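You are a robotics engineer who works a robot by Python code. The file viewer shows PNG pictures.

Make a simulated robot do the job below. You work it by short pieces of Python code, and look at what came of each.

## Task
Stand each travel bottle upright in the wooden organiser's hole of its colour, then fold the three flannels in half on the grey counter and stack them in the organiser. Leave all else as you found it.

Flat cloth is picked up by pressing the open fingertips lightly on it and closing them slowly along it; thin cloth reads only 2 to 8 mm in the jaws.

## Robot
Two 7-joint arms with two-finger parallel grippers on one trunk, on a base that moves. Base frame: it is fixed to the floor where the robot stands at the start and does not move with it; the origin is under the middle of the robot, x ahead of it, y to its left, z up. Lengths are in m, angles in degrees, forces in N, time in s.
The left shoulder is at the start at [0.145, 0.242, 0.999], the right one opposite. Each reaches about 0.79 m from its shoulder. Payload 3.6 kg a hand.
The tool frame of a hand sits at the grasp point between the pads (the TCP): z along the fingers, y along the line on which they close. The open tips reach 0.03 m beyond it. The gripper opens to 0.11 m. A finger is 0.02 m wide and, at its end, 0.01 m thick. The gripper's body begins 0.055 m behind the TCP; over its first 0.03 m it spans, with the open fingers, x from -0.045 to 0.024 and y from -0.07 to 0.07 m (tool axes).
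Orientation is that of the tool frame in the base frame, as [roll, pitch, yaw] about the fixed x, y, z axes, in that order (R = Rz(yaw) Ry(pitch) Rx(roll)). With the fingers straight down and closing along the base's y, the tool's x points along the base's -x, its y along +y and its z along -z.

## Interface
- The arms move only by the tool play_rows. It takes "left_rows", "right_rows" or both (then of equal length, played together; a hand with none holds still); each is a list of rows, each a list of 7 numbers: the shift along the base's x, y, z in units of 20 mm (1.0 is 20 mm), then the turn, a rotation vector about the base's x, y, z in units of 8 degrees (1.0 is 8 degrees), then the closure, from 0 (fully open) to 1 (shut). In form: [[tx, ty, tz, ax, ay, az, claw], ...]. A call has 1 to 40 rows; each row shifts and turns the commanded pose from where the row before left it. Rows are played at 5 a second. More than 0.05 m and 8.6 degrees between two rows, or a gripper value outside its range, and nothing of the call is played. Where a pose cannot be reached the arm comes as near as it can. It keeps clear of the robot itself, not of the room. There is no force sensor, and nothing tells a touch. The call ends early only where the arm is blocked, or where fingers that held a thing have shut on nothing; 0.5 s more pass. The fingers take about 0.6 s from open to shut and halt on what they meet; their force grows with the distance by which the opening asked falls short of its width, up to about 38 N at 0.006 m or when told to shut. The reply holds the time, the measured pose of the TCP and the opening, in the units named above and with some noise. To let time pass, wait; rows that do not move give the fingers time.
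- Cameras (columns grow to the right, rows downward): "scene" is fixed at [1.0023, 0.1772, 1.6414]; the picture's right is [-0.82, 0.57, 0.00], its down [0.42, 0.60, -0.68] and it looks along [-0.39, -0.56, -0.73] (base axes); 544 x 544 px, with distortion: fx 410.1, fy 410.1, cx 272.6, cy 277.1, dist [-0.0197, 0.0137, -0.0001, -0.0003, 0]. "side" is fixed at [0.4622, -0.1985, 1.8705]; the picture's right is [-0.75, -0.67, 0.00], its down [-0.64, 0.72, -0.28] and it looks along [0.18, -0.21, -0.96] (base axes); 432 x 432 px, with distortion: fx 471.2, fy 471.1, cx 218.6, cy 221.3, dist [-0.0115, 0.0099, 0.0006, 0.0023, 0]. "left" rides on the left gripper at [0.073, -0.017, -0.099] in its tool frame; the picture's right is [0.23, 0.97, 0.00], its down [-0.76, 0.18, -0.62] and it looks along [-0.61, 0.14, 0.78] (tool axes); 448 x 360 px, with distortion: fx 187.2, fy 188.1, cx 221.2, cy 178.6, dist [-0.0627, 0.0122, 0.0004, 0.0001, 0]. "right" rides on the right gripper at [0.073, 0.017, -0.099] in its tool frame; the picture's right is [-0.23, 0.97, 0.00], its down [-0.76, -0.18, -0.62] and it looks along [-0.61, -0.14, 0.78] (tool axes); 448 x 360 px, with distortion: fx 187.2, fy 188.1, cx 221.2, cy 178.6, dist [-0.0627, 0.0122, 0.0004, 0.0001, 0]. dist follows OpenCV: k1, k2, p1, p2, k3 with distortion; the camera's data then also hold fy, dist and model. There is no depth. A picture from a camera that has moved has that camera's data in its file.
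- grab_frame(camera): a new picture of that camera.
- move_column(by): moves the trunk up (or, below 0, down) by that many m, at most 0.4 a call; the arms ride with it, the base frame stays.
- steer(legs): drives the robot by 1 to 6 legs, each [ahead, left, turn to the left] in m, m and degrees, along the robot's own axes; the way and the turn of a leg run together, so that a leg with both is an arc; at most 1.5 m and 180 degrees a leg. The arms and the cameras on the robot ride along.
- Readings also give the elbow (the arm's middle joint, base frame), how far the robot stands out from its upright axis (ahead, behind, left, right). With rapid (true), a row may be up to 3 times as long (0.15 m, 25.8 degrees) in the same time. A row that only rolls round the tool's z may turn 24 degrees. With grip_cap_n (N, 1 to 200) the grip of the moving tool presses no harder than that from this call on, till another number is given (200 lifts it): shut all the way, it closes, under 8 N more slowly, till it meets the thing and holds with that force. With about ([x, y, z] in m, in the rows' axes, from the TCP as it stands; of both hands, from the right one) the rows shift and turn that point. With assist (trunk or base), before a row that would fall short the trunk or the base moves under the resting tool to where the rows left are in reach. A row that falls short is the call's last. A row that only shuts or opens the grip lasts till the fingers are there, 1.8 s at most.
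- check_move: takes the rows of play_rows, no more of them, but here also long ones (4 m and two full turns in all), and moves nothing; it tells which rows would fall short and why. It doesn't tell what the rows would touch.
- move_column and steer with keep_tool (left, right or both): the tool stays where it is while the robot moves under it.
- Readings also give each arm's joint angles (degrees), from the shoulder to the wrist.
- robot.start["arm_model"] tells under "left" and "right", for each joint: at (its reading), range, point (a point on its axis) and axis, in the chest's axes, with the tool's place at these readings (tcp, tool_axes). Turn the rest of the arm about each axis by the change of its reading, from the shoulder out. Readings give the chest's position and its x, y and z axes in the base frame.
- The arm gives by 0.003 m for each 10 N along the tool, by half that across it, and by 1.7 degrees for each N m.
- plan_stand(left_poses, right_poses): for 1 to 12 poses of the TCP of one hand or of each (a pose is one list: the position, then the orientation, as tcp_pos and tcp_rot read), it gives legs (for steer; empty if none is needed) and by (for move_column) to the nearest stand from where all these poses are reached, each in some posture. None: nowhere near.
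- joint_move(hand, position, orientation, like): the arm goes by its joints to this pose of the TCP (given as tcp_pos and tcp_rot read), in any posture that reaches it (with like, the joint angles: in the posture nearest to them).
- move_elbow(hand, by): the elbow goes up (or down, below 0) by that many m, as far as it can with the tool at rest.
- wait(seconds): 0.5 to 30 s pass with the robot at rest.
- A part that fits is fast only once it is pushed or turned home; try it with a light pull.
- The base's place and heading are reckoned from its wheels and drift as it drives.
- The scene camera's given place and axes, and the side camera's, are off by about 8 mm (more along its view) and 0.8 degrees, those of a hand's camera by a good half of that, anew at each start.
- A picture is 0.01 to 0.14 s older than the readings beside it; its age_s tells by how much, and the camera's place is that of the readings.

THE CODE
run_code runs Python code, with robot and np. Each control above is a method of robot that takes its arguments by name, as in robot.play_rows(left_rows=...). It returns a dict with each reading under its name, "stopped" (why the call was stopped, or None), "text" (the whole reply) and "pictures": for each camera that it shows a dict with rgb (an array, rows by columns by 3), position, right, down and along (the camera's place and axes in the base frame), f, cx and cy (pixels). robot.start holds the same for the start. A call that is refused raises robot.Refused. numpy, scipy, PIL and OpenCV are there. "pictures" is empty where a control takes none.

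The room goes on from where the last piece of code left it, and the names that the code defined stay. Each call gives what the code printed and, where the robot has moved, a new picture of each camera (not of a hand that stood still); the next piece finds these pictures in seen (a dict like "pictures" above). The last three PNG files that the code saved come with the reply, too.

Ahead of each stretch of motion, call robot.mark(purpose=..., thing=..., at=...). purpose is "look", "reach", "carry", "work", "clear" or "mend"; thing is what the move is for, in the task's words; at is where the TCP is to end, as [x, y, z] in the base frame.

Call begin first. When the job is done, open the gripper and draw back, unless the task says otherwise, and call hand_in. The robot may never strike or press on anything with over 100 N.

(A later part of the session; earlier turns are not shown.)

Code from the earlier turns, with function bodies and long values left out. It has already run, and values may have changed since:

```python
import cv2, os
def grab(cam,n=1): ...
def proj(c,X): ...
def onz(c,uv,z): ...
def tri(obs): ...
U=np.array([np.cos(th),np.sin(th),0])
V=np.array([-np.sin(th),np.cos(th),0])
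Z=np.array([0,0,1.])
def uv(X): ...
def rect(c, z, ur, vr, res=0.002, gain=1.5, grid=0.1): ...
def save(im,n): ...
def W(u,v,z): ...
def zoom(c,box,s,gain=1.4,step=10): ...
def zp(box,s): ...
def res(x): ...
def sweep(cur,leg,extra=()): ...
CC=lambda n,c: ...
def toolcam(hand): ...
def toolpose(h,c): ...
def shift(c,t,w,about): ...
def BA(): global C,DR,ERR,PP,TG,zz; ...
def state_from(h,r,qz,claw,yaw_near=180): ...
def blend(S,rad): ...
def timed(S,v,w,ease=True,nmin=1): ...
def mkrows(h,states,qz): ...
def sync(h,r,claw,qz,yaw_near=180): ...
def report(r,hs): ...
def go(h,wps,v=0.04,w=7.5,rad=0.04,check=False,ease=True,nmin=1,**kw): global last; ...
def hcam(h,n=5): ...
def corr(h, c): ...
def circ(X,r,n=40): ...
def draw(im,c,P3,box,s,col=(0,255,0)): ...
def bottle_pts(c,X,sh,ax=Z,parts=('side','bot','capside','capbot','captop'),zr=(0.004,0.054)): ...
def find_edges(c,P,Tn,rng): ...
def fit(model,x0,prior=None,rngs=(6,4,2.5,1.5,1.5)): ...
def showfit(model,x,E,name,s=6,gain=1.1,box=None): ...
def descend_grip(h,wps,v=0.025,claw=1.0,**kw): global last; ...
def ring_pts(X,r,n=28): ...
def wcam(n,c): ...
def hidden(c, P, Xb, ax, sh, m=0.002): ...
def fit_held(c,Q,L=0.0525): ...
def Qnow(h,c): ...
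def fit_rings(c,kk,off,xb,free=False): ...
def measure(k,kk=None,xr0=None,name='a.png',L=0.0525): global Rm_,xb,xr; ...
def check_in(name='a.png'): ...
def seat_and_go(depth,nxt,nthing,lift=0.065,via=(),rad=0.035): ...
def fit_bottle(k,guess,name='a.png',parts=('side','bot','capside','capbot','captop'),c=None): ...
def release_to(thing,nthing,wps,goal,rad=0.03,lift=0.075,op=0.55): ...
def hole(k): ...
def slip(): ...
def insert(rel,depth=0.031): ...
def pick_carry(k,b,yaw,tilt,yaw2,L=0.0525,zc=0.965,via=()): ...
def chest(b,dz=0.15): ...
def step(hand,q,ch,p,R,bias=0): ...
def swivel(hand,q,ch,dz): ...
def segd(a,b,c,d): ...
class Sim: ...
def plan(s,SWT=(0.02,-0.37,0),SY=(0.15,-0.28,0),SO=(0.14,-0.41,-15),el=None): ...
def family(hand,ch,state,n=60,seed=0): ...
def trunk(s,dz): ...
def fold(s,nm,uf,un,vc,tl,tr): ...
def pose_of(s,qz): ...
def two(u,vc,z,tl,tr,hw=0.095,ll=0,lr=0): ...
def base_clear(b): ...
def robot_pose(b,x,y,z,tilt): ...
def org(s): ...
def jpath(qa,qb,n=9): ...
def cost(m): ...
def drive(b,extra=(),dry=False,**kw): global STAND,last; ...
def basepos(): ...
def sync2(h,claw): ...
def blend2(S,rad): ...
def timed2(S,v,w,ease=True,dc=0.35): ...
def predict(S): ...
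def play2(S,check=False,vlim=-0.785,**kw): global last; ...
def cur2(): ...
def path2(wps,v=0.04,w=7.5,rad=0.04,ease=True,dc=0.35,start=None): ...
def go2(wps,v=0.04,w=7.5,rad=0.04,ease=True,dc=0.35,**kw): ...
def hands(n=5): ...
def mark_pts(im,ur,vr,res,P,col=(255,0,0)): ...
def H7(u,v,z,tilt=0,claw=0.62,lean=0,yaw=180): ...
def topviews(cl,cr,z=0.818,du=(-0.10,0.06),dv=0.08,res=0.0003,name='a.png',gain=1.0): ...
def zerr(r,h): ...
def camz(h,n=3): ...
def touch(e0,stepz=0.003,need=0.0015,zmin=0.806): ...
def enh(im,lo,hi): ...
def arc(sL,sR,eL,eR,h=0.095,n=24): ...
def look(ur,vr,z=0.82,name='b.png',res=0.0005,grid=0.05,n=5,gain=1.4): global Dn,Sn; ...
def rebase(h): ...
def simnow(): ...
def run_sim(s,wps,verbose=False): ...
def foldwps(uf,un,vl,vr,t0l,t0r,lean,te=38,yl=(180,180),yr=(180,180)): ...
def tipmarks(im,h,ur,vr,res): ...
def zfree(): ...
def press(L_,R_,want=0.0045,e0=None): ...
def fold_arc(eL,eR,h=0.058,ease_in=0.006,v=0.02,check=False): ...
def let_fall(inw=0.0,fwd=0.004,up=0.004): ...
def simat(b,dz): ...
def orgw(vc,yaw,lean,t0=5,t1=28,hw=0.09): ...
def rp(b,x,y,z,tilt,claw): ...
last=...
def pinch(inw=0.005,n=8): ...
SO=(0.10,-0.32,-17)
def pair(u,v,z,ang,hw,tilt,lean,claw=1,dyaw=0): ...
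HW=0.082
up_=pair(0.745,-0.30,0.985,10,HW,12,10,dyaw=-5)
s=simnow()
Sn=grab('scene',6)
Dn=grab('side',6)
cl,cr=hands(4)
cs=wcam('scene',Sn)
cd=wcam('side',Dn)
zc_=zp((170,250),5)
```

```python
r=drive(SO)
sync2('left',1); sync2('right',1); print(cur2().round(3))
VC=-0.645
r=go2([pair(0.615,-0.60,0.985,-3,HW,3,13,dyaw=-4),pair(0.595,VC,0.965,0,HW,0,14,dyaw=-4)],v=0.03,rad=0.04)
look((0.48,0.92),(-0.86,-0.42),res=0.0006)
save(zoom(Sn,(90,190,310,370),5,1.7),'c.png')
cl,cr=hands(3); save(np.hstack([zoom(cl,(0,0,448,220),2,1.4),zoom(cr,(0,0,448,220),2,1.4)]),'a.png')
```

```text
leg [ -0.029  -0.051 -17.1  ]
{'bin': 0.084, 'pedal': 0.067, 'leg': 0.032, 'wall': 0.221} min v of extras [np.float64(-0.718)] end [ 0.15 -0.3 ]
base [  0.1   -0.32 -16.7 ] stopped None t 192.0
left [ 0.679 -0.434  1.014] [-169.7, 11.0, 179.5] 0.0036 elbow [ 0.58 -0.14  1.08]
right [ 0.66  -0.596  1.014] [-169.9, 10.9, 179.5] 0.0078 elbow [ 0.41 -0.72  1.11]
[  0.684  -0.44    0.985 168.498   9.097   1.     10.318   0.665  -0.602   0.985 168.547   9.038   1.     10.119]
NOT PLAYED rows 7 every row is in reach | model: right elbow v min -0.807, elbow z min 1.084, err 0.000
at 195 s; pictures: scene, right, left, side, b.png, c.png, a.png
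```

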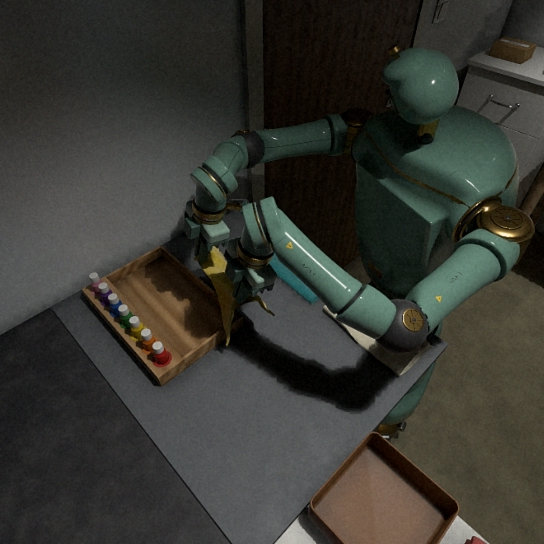

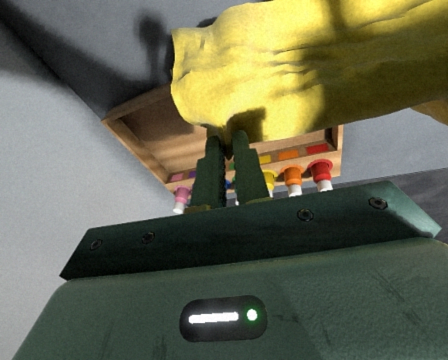

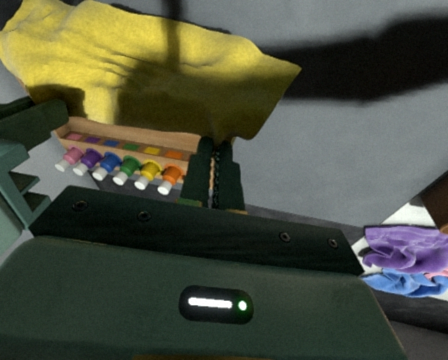

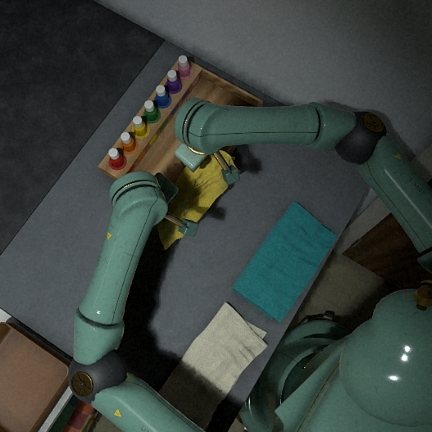

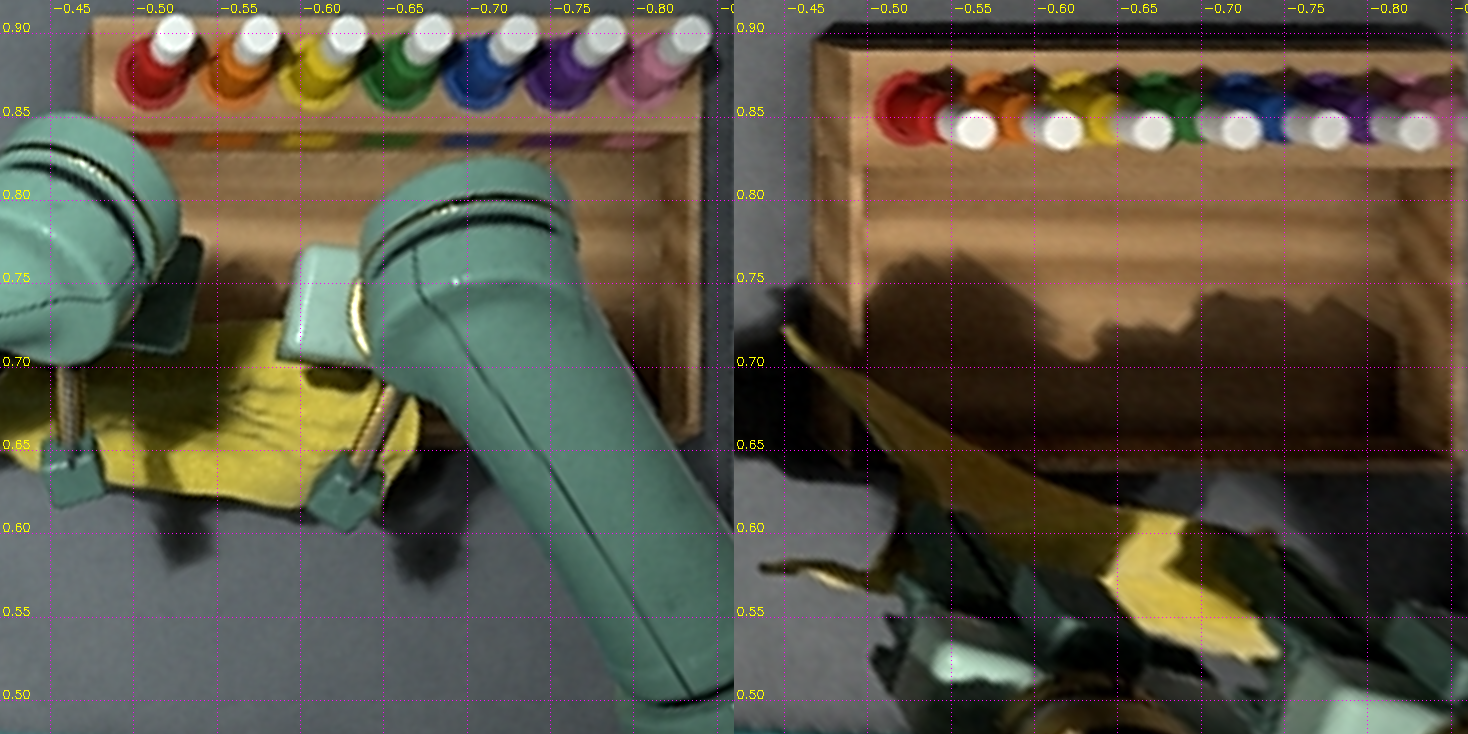

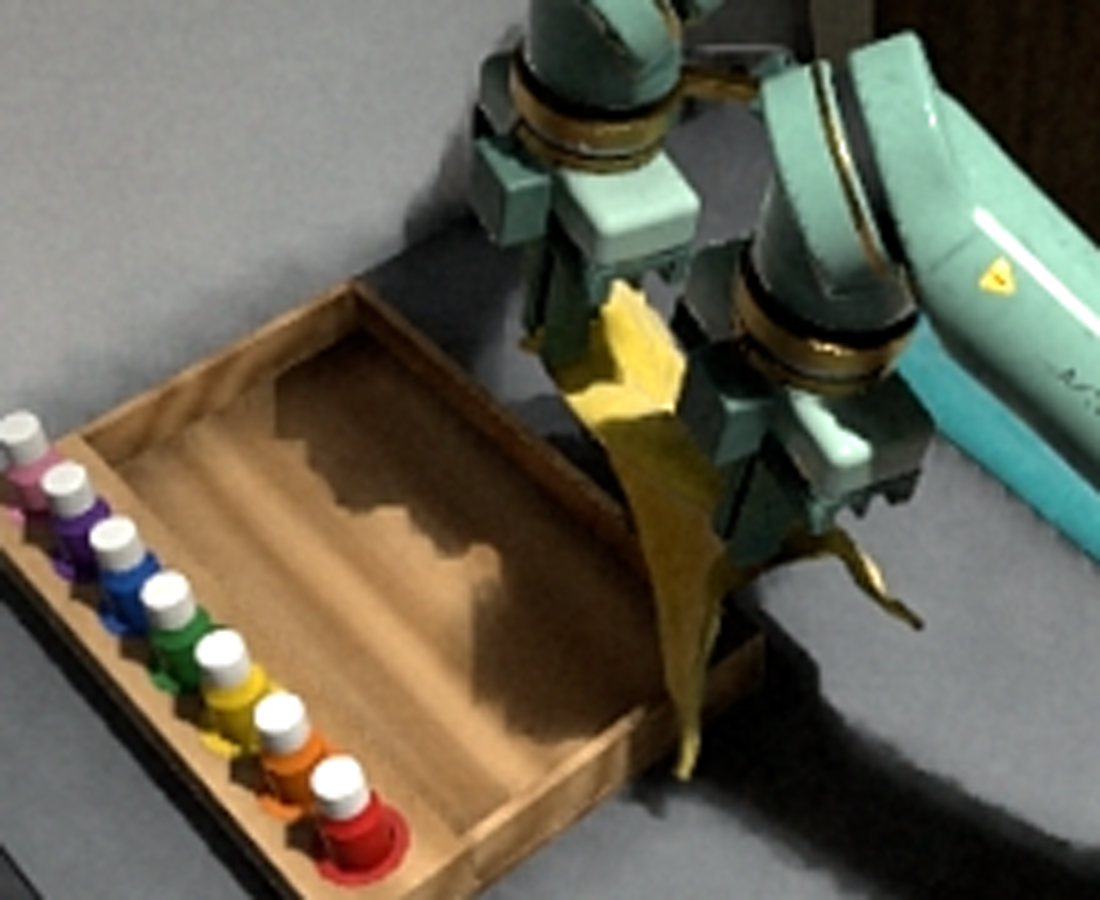

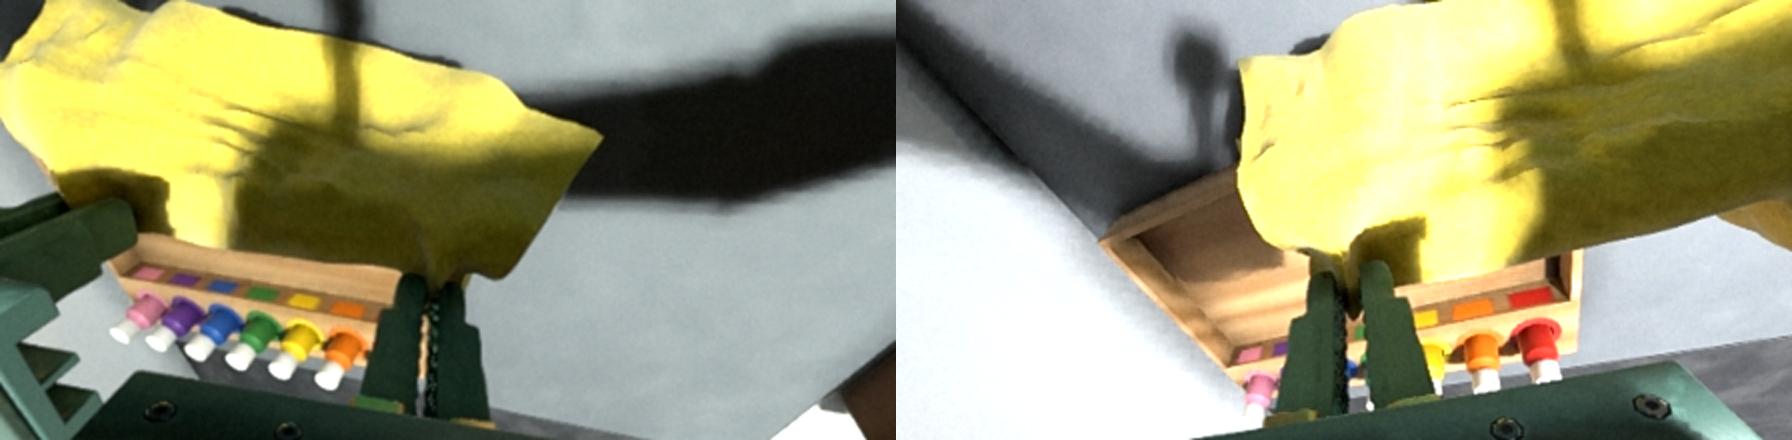

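```python
VC=-0.638
for t,ln in((-8,15),(-13,16),(-16,18)):
    wps=[pair(0.625,-0.585,0.98,-4,HW,t+8,ln-2,dyaw=-4),pair(0.598,VC,0.955,0,HW,t,ln,dyaw=-4)]
    S=path2(wps,v=0.03); vm,zm,em=predict(S); print(t,round(vm,3),round(em,3))
    if vm>-0.778 and em<0.002: break
r=play2(S)
Sn=grab('scene',3); save(zoom(Sn,(90,190,310,370),5,1.7),'c.png')
save(np.hstack([zoom(seen['left'] if not r else r['pictures'].get('left',seen['left']),(0,0,448,220),2,1.4),zoom(seen['right'] if not r else r['pictures'].get('right',seen['right']),(0,0,448,220),2,1.4)]),'a.png')
```

```text
-8 -0.784 0.0
-13 -0.769 0.0
left state [  0.598  -0.556   0.955 176.    -13.      1.     16.   ] err mm [-0.5  0.1 -0.5] deg [0.2 0.  0. ] open 0.0036 elbow [ 0.55 -0.24  1.08] q [  96.   -2.  -64.   62.  128. -120.  115.]
right state [  0.598  -0.72    0.955 176.    -13.      1.     16.   ] err mm [ 0.  -0.1 -0.5] deg [ 0.1  0.1 -0.2] open 0.0077 elbow [ 0.38 -0.76  1.15] q [ 112.   25.  -96.   68.  146. -142.   86.]
t 197.1 stopped None chest z 1.1087
at 198 s; pictures: scene, right, left, side, c.png, a.png
```

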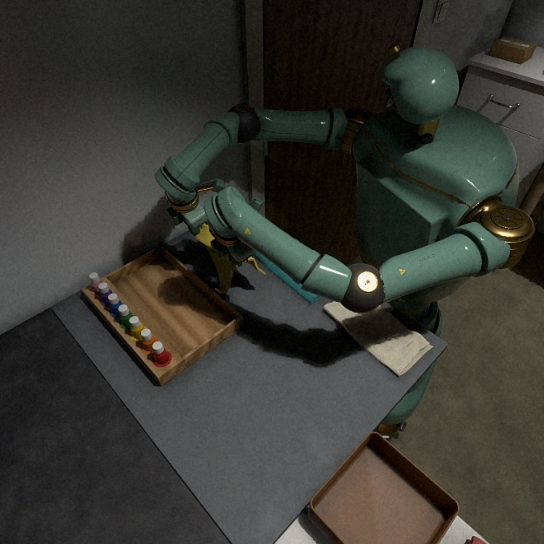

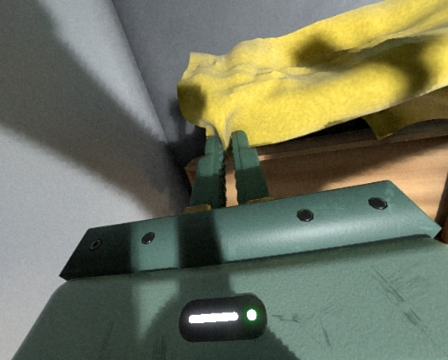

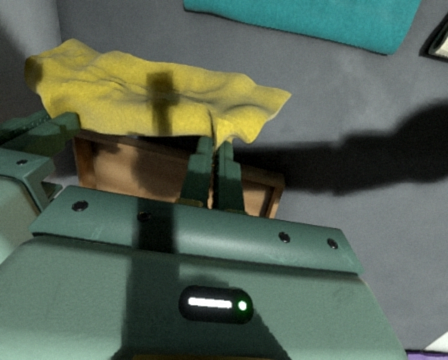

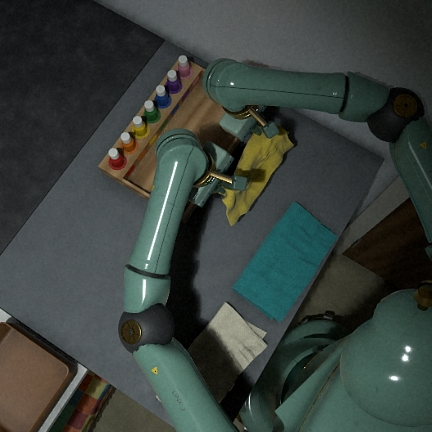

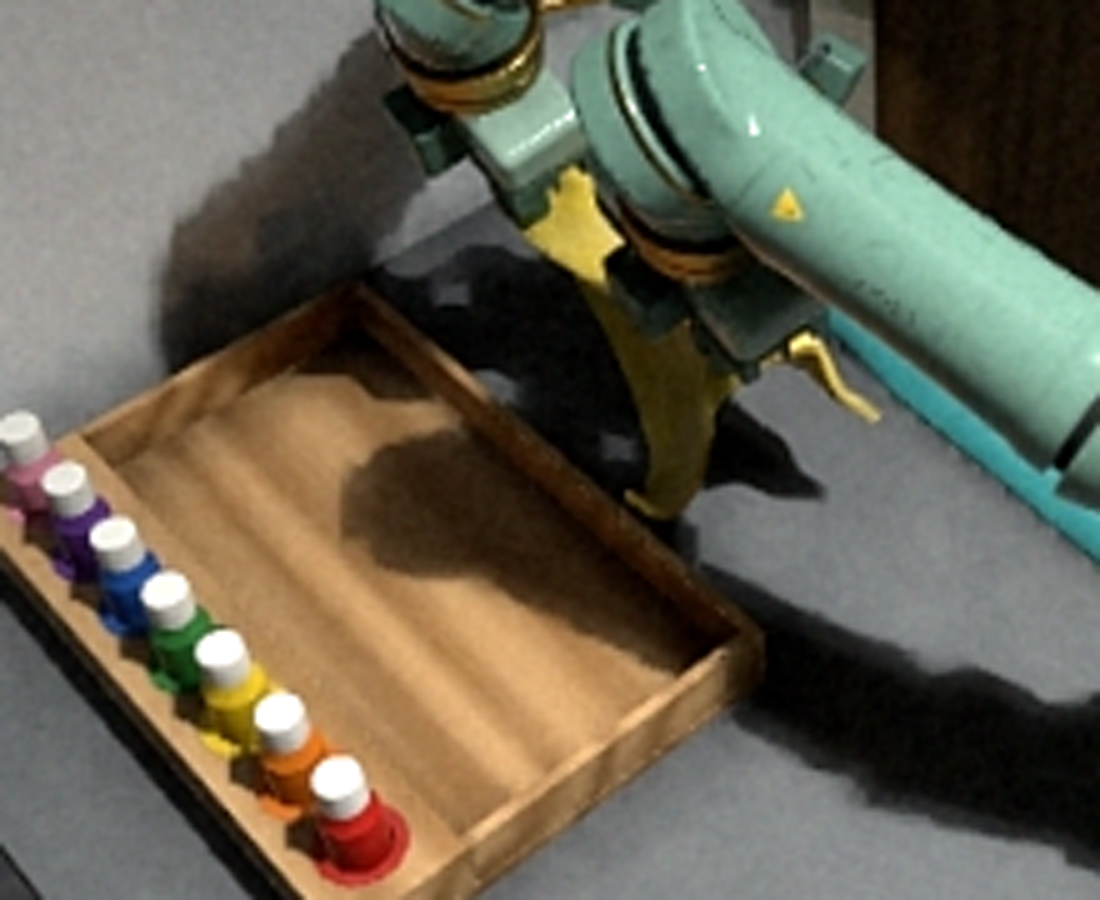

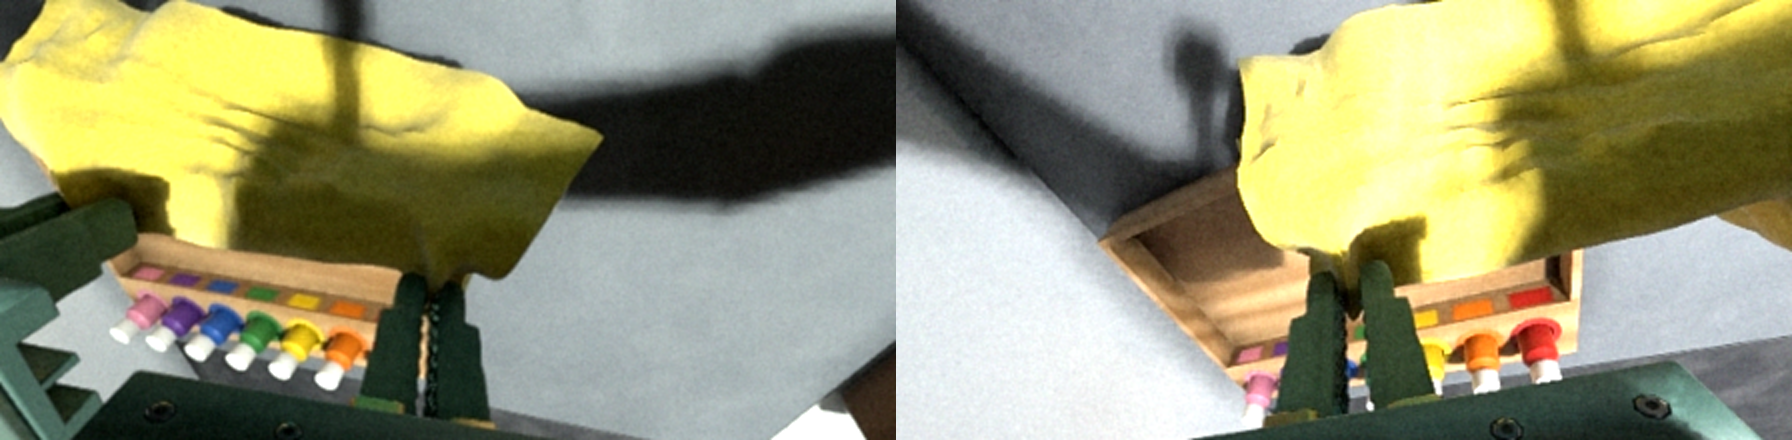

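```python
r=go2([pair(0.572,VC+0.004,0.955,0,HW,-18,16,dyaw=-4)],v=0.015,ease=False)
Sn=grab('scene',3); save(zoom(Sn,(130,200,290,340),7,2.2),'c.png')
cr=grab('right',2); save(zoom(cr,(150,0,448,200),4,1.6),'a.png')
```

```text
left state [  0.572  -0.552   0.955 176.    -18.      1.     16.   ] err mm [0.1 0.6 0.1] deg [ 0.2  0.  -0. ] open 0.0036 elbow [ 0.55 -0.24  1.07] q [  95.   -1.  -65.   65.  134. -122.  118.]
right state [  0.572  -0.716   0.955 176.    -18.      1.     16.   ] err mm [0.5 0.4 0.1] deg [-0.2  0.1  0.1] open 0.0076 elbow [ 0.37 -0.77  1.16] q [ 115.   26. -102.   71.  155. -144.   90.]
t 198.5 stopped None chest z 1.1088
at 201 s; pictures: scene, right, left, side, c.png, a.png
```

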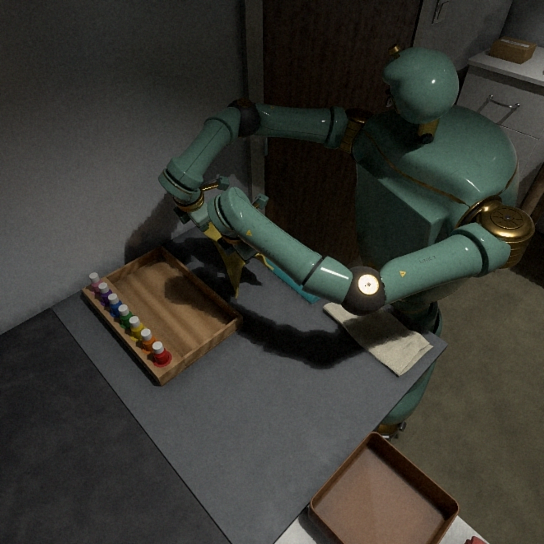

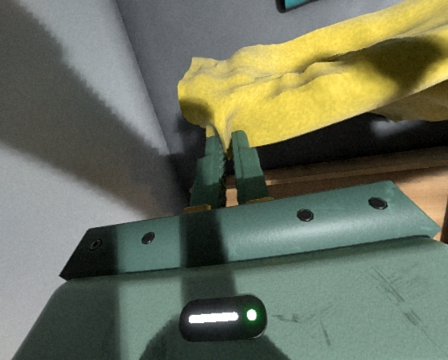

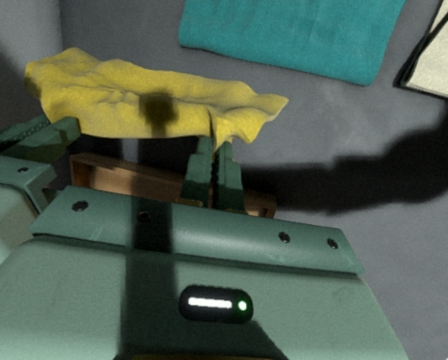

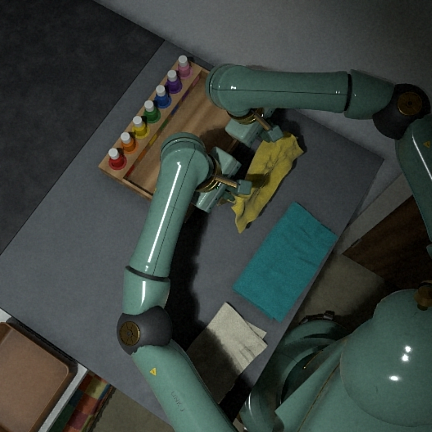

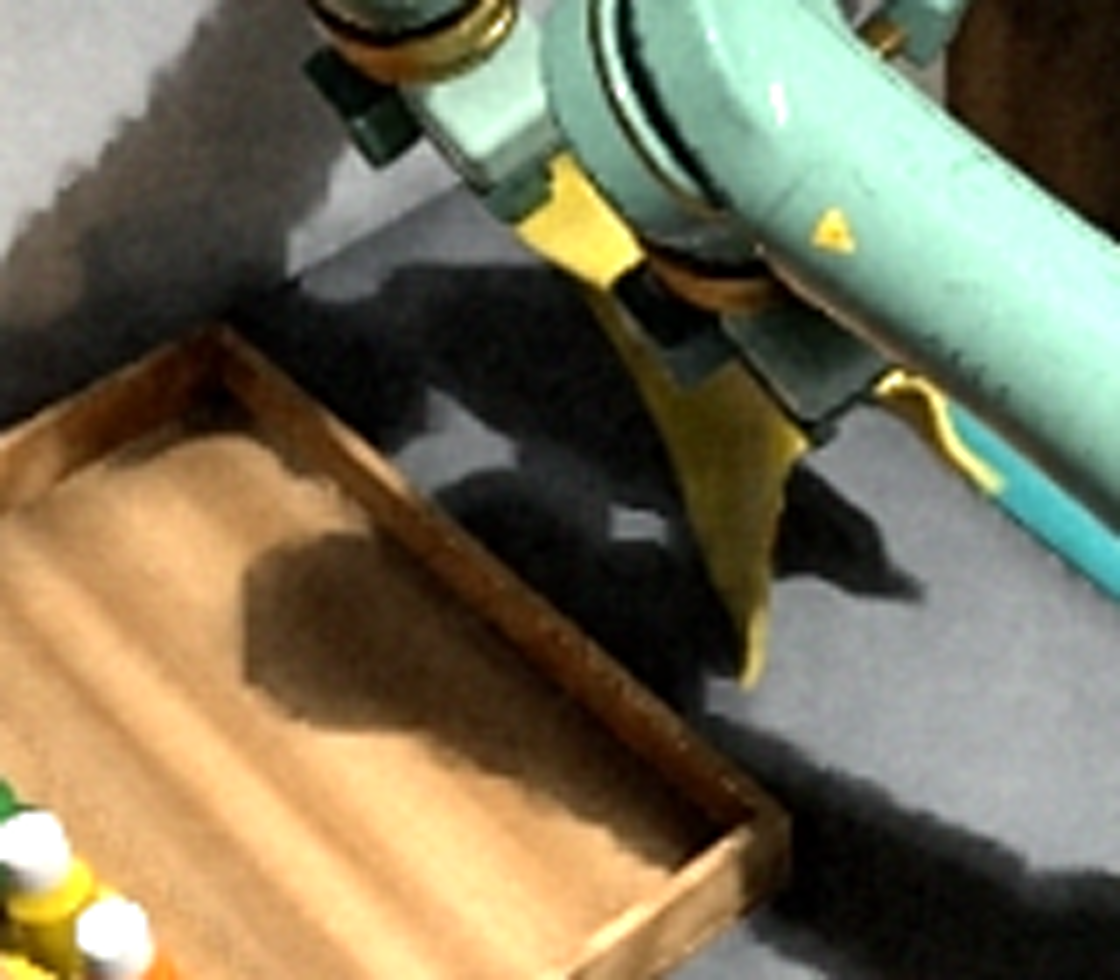

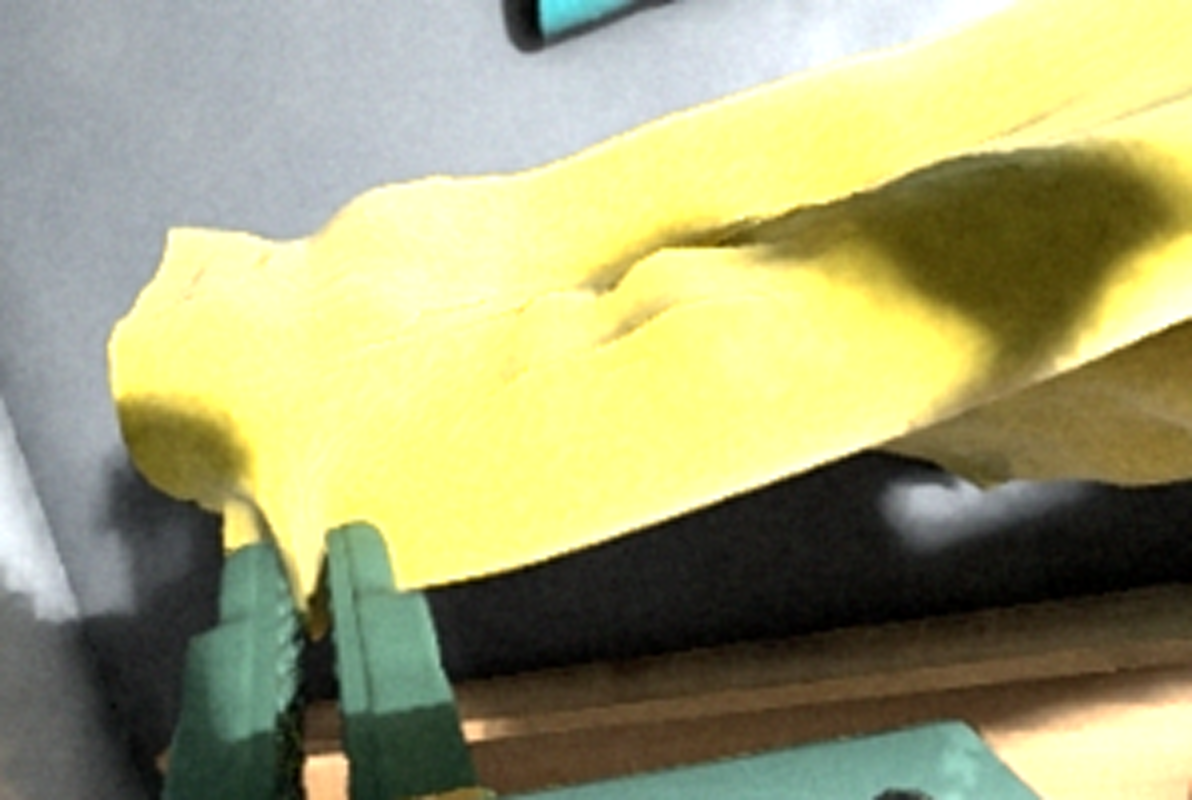

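```python
import inspect
Dn=grab('side',3); Sn=grab('scene',3)
save(np.hstack([cv2.resize(np.clip(Dn['rgb']*1.3,0,255).astype(np.uint8),(900,900),interpolation=cv2.INTER_CUBIC),cv2.resize(np.clip(Sn['rgb']*1.3,0,255).astype(np.uint8),(900,900),interpolation=cv2.INTER_CUBIC)]),'b.png')
cl,cr=hands(3)
save(np.hstack([zoom(cl,(0,0,448,360),2,1.3),zoom(cr,(0,0,448,360),2,1.3)]),'a.png')
print(last['left_opening'],last['right_opening'])
```

```text
0.0036 0.0076
at 201 s; pictures: b.png, a.png
```

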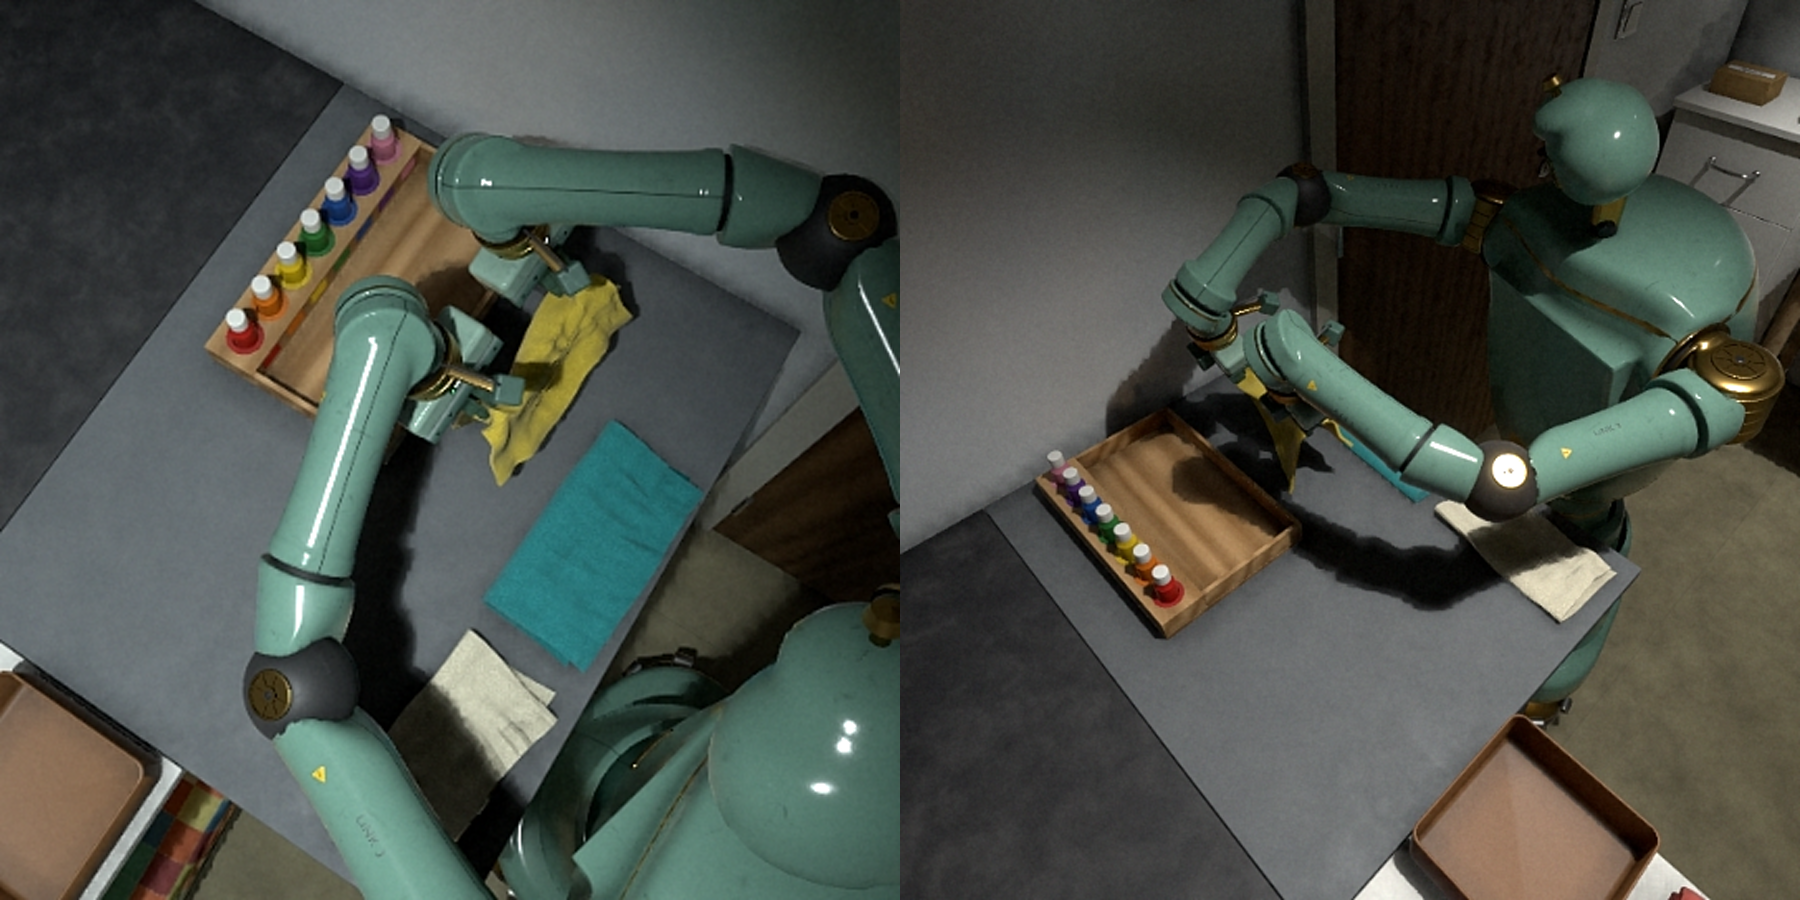

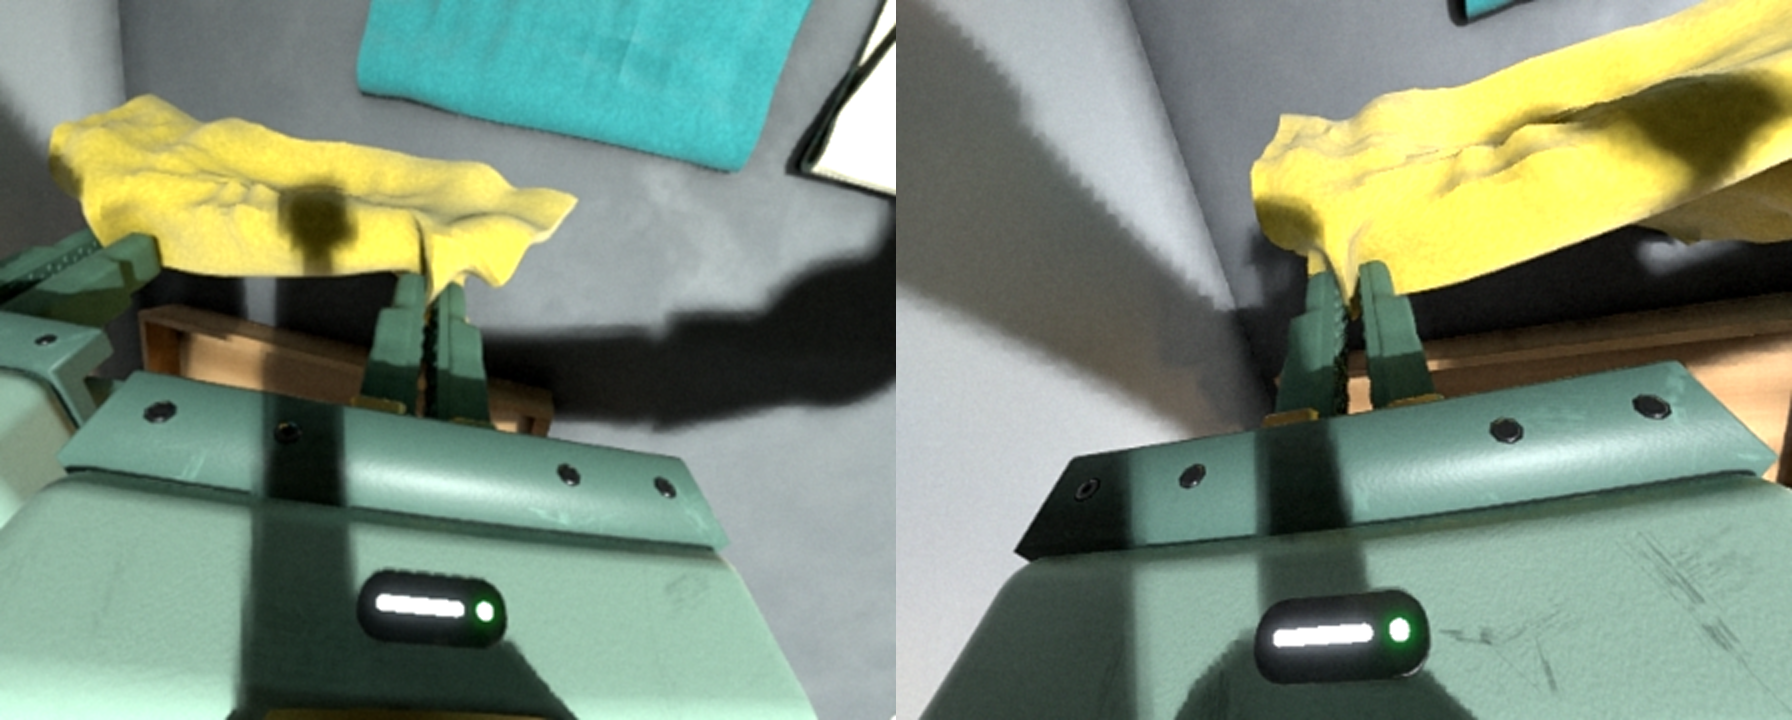

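```python
VC=-0.636; HW=0.082
wp=[pair(0.62,VC,0.94,0,HW,-10,16,dyaw=-4),pair(0.66,VC,0.915,0,HW,0,16,dyaw=-4),pair(0.74,VC,0.885,0,HW,14,15,dyaw=-4),pair(0.775,VC,0.872,0,HW,20,14,dyaw=-4)]
S=path2(wp,v=0.018); print(len(S)); print(predict(S))
robot.mark(purpose='carry',thing='yellow flannel',at=list(W(0.80,VC,0.865)))
r=play2(S)
if r:
    Dn=grab('side',2); Sn=grab('scene',2)
    save(np.hstack([zoom(Dn,(80,40,320,260),4,1.3),zoom(Sn,(60,180,300,400),4,1.5)]),'b.png')
    cl,cr=hands(2)
    save(np.hstack([zoom(cl,(0,0,448,260),2,1.3),zoom(cr,(0,0,448,260),2,1.3)]),'a.png')
```

```text
14
(np.float64(-0.7695589449823748), np.float64(1.0502053262484312), np.float64(0.0001559416829157196))
left state [  0.775  -0.554   0.872 176.     20.      1.     14.   ] err mm [-0.   0.5 -0.1] deg [-0.   0.3 -0.2] open 0.0036 elbow [ 0.54 -0.26  1.05] q [ 91.  -5. -67.  44.  79. -89.  87.]
right state [  0.775  -0.718   0.872 176.     20.      1.     14.   ] err mm [0.2 0.3 0.1] deg [ 0.  -0.  -0.1] open 0.0077 elbow [ 0.41 -0.7   1.07] q [ 96.  12. -78.  43.  85. -90.  44.]
t 204.2 stopped None chest z 1.1086
at 204 s; pictures: scene, right, left, side, b.png, a.png
```

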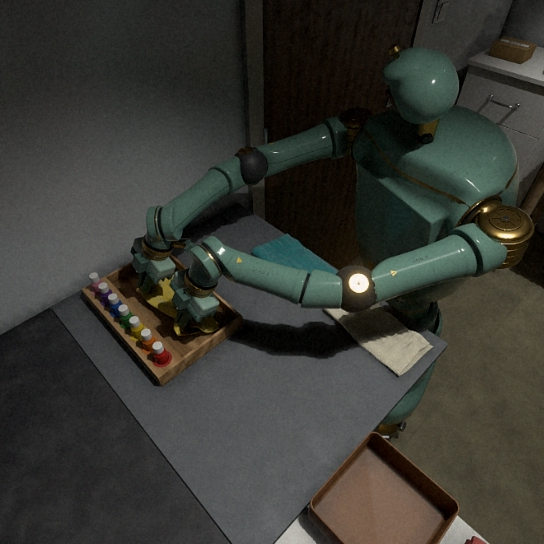

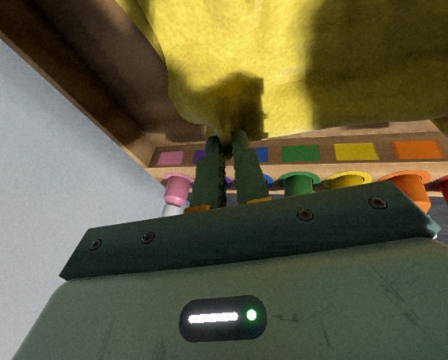

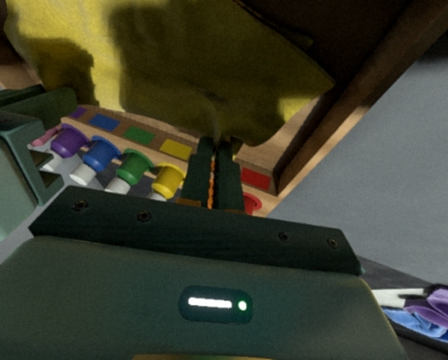

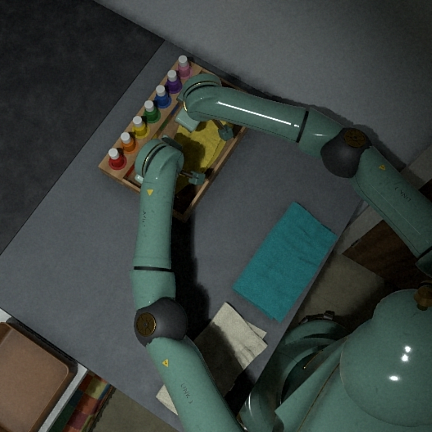

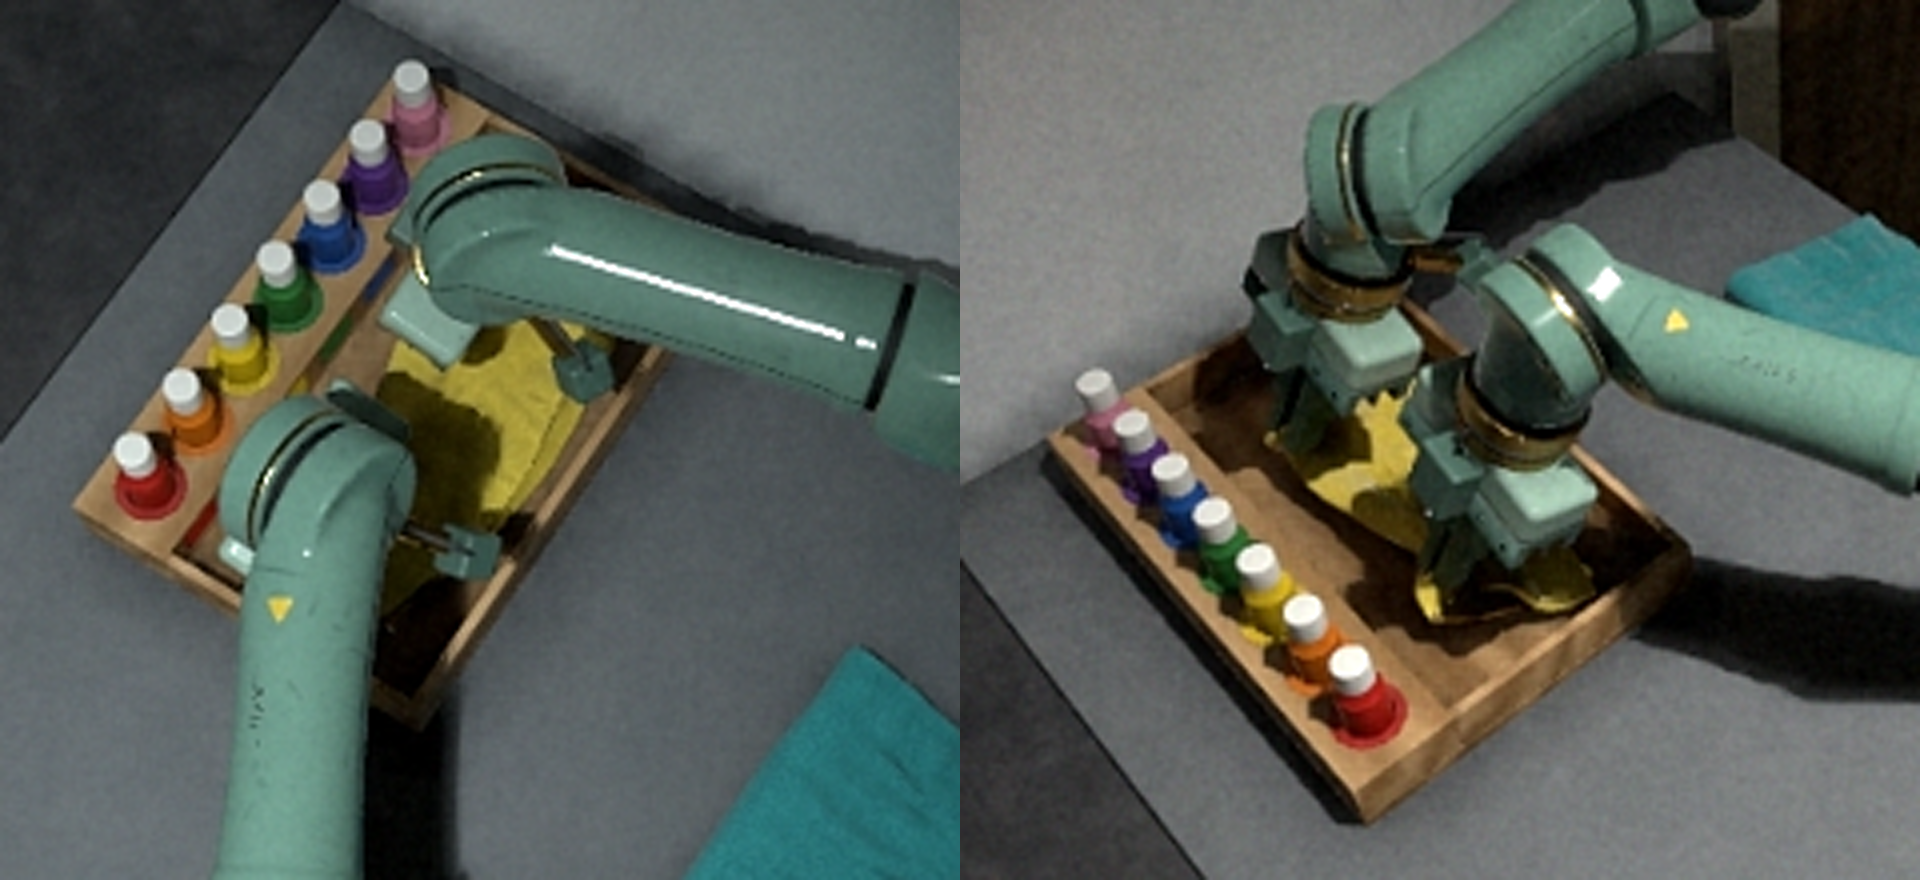

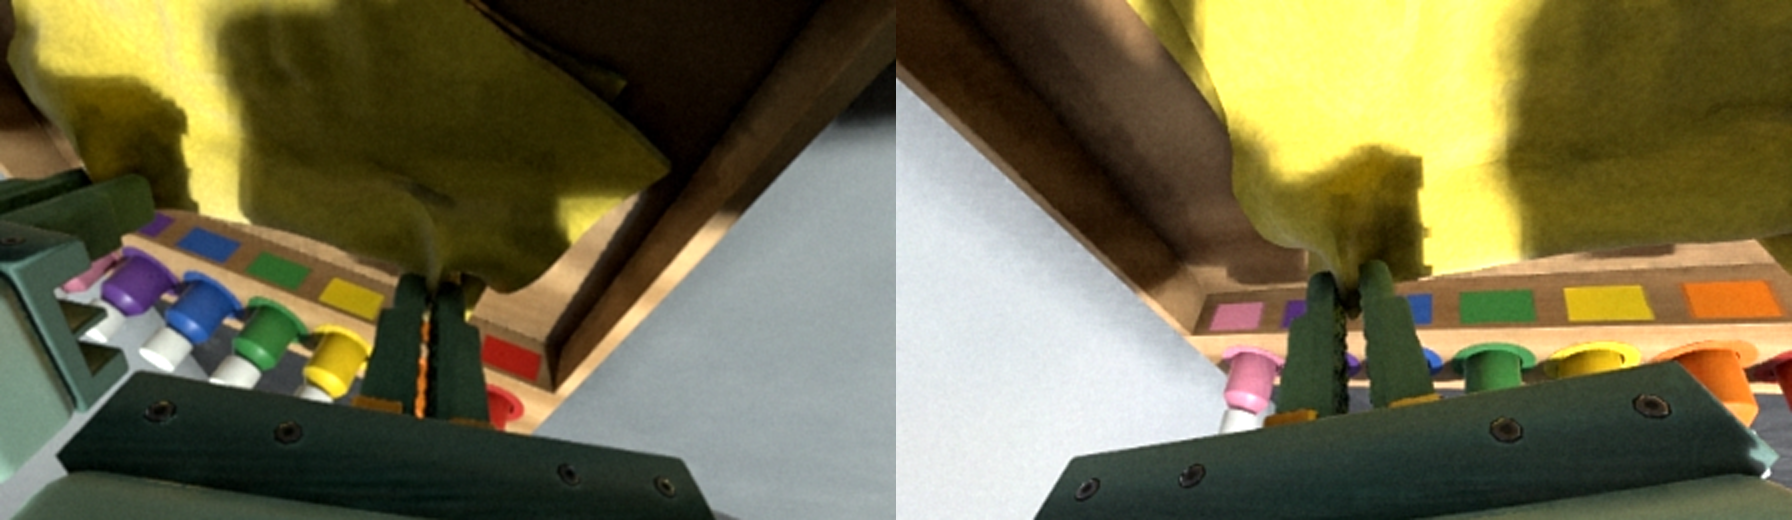

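```python
ur=(0.62,0.92);vr=(-0.86,-0.44)
save(np.hstack([rect(wcam('side',Dn),0.825,ur,vr,0.0005,2.0,0.05),rect(wcam('scene',Sn),0.825,ur,vr,0.0005,2.2,0.05)]),'b.png')
save(np.hstack([rect(cl,0.825,ur,vr,0.0005,2.0,0.05),rect(cr,0.825,ur,vr,0.0005,1.2,0.05)]),'a.png')
```

```text
at 204 s; pictures: b.png, a.png
```

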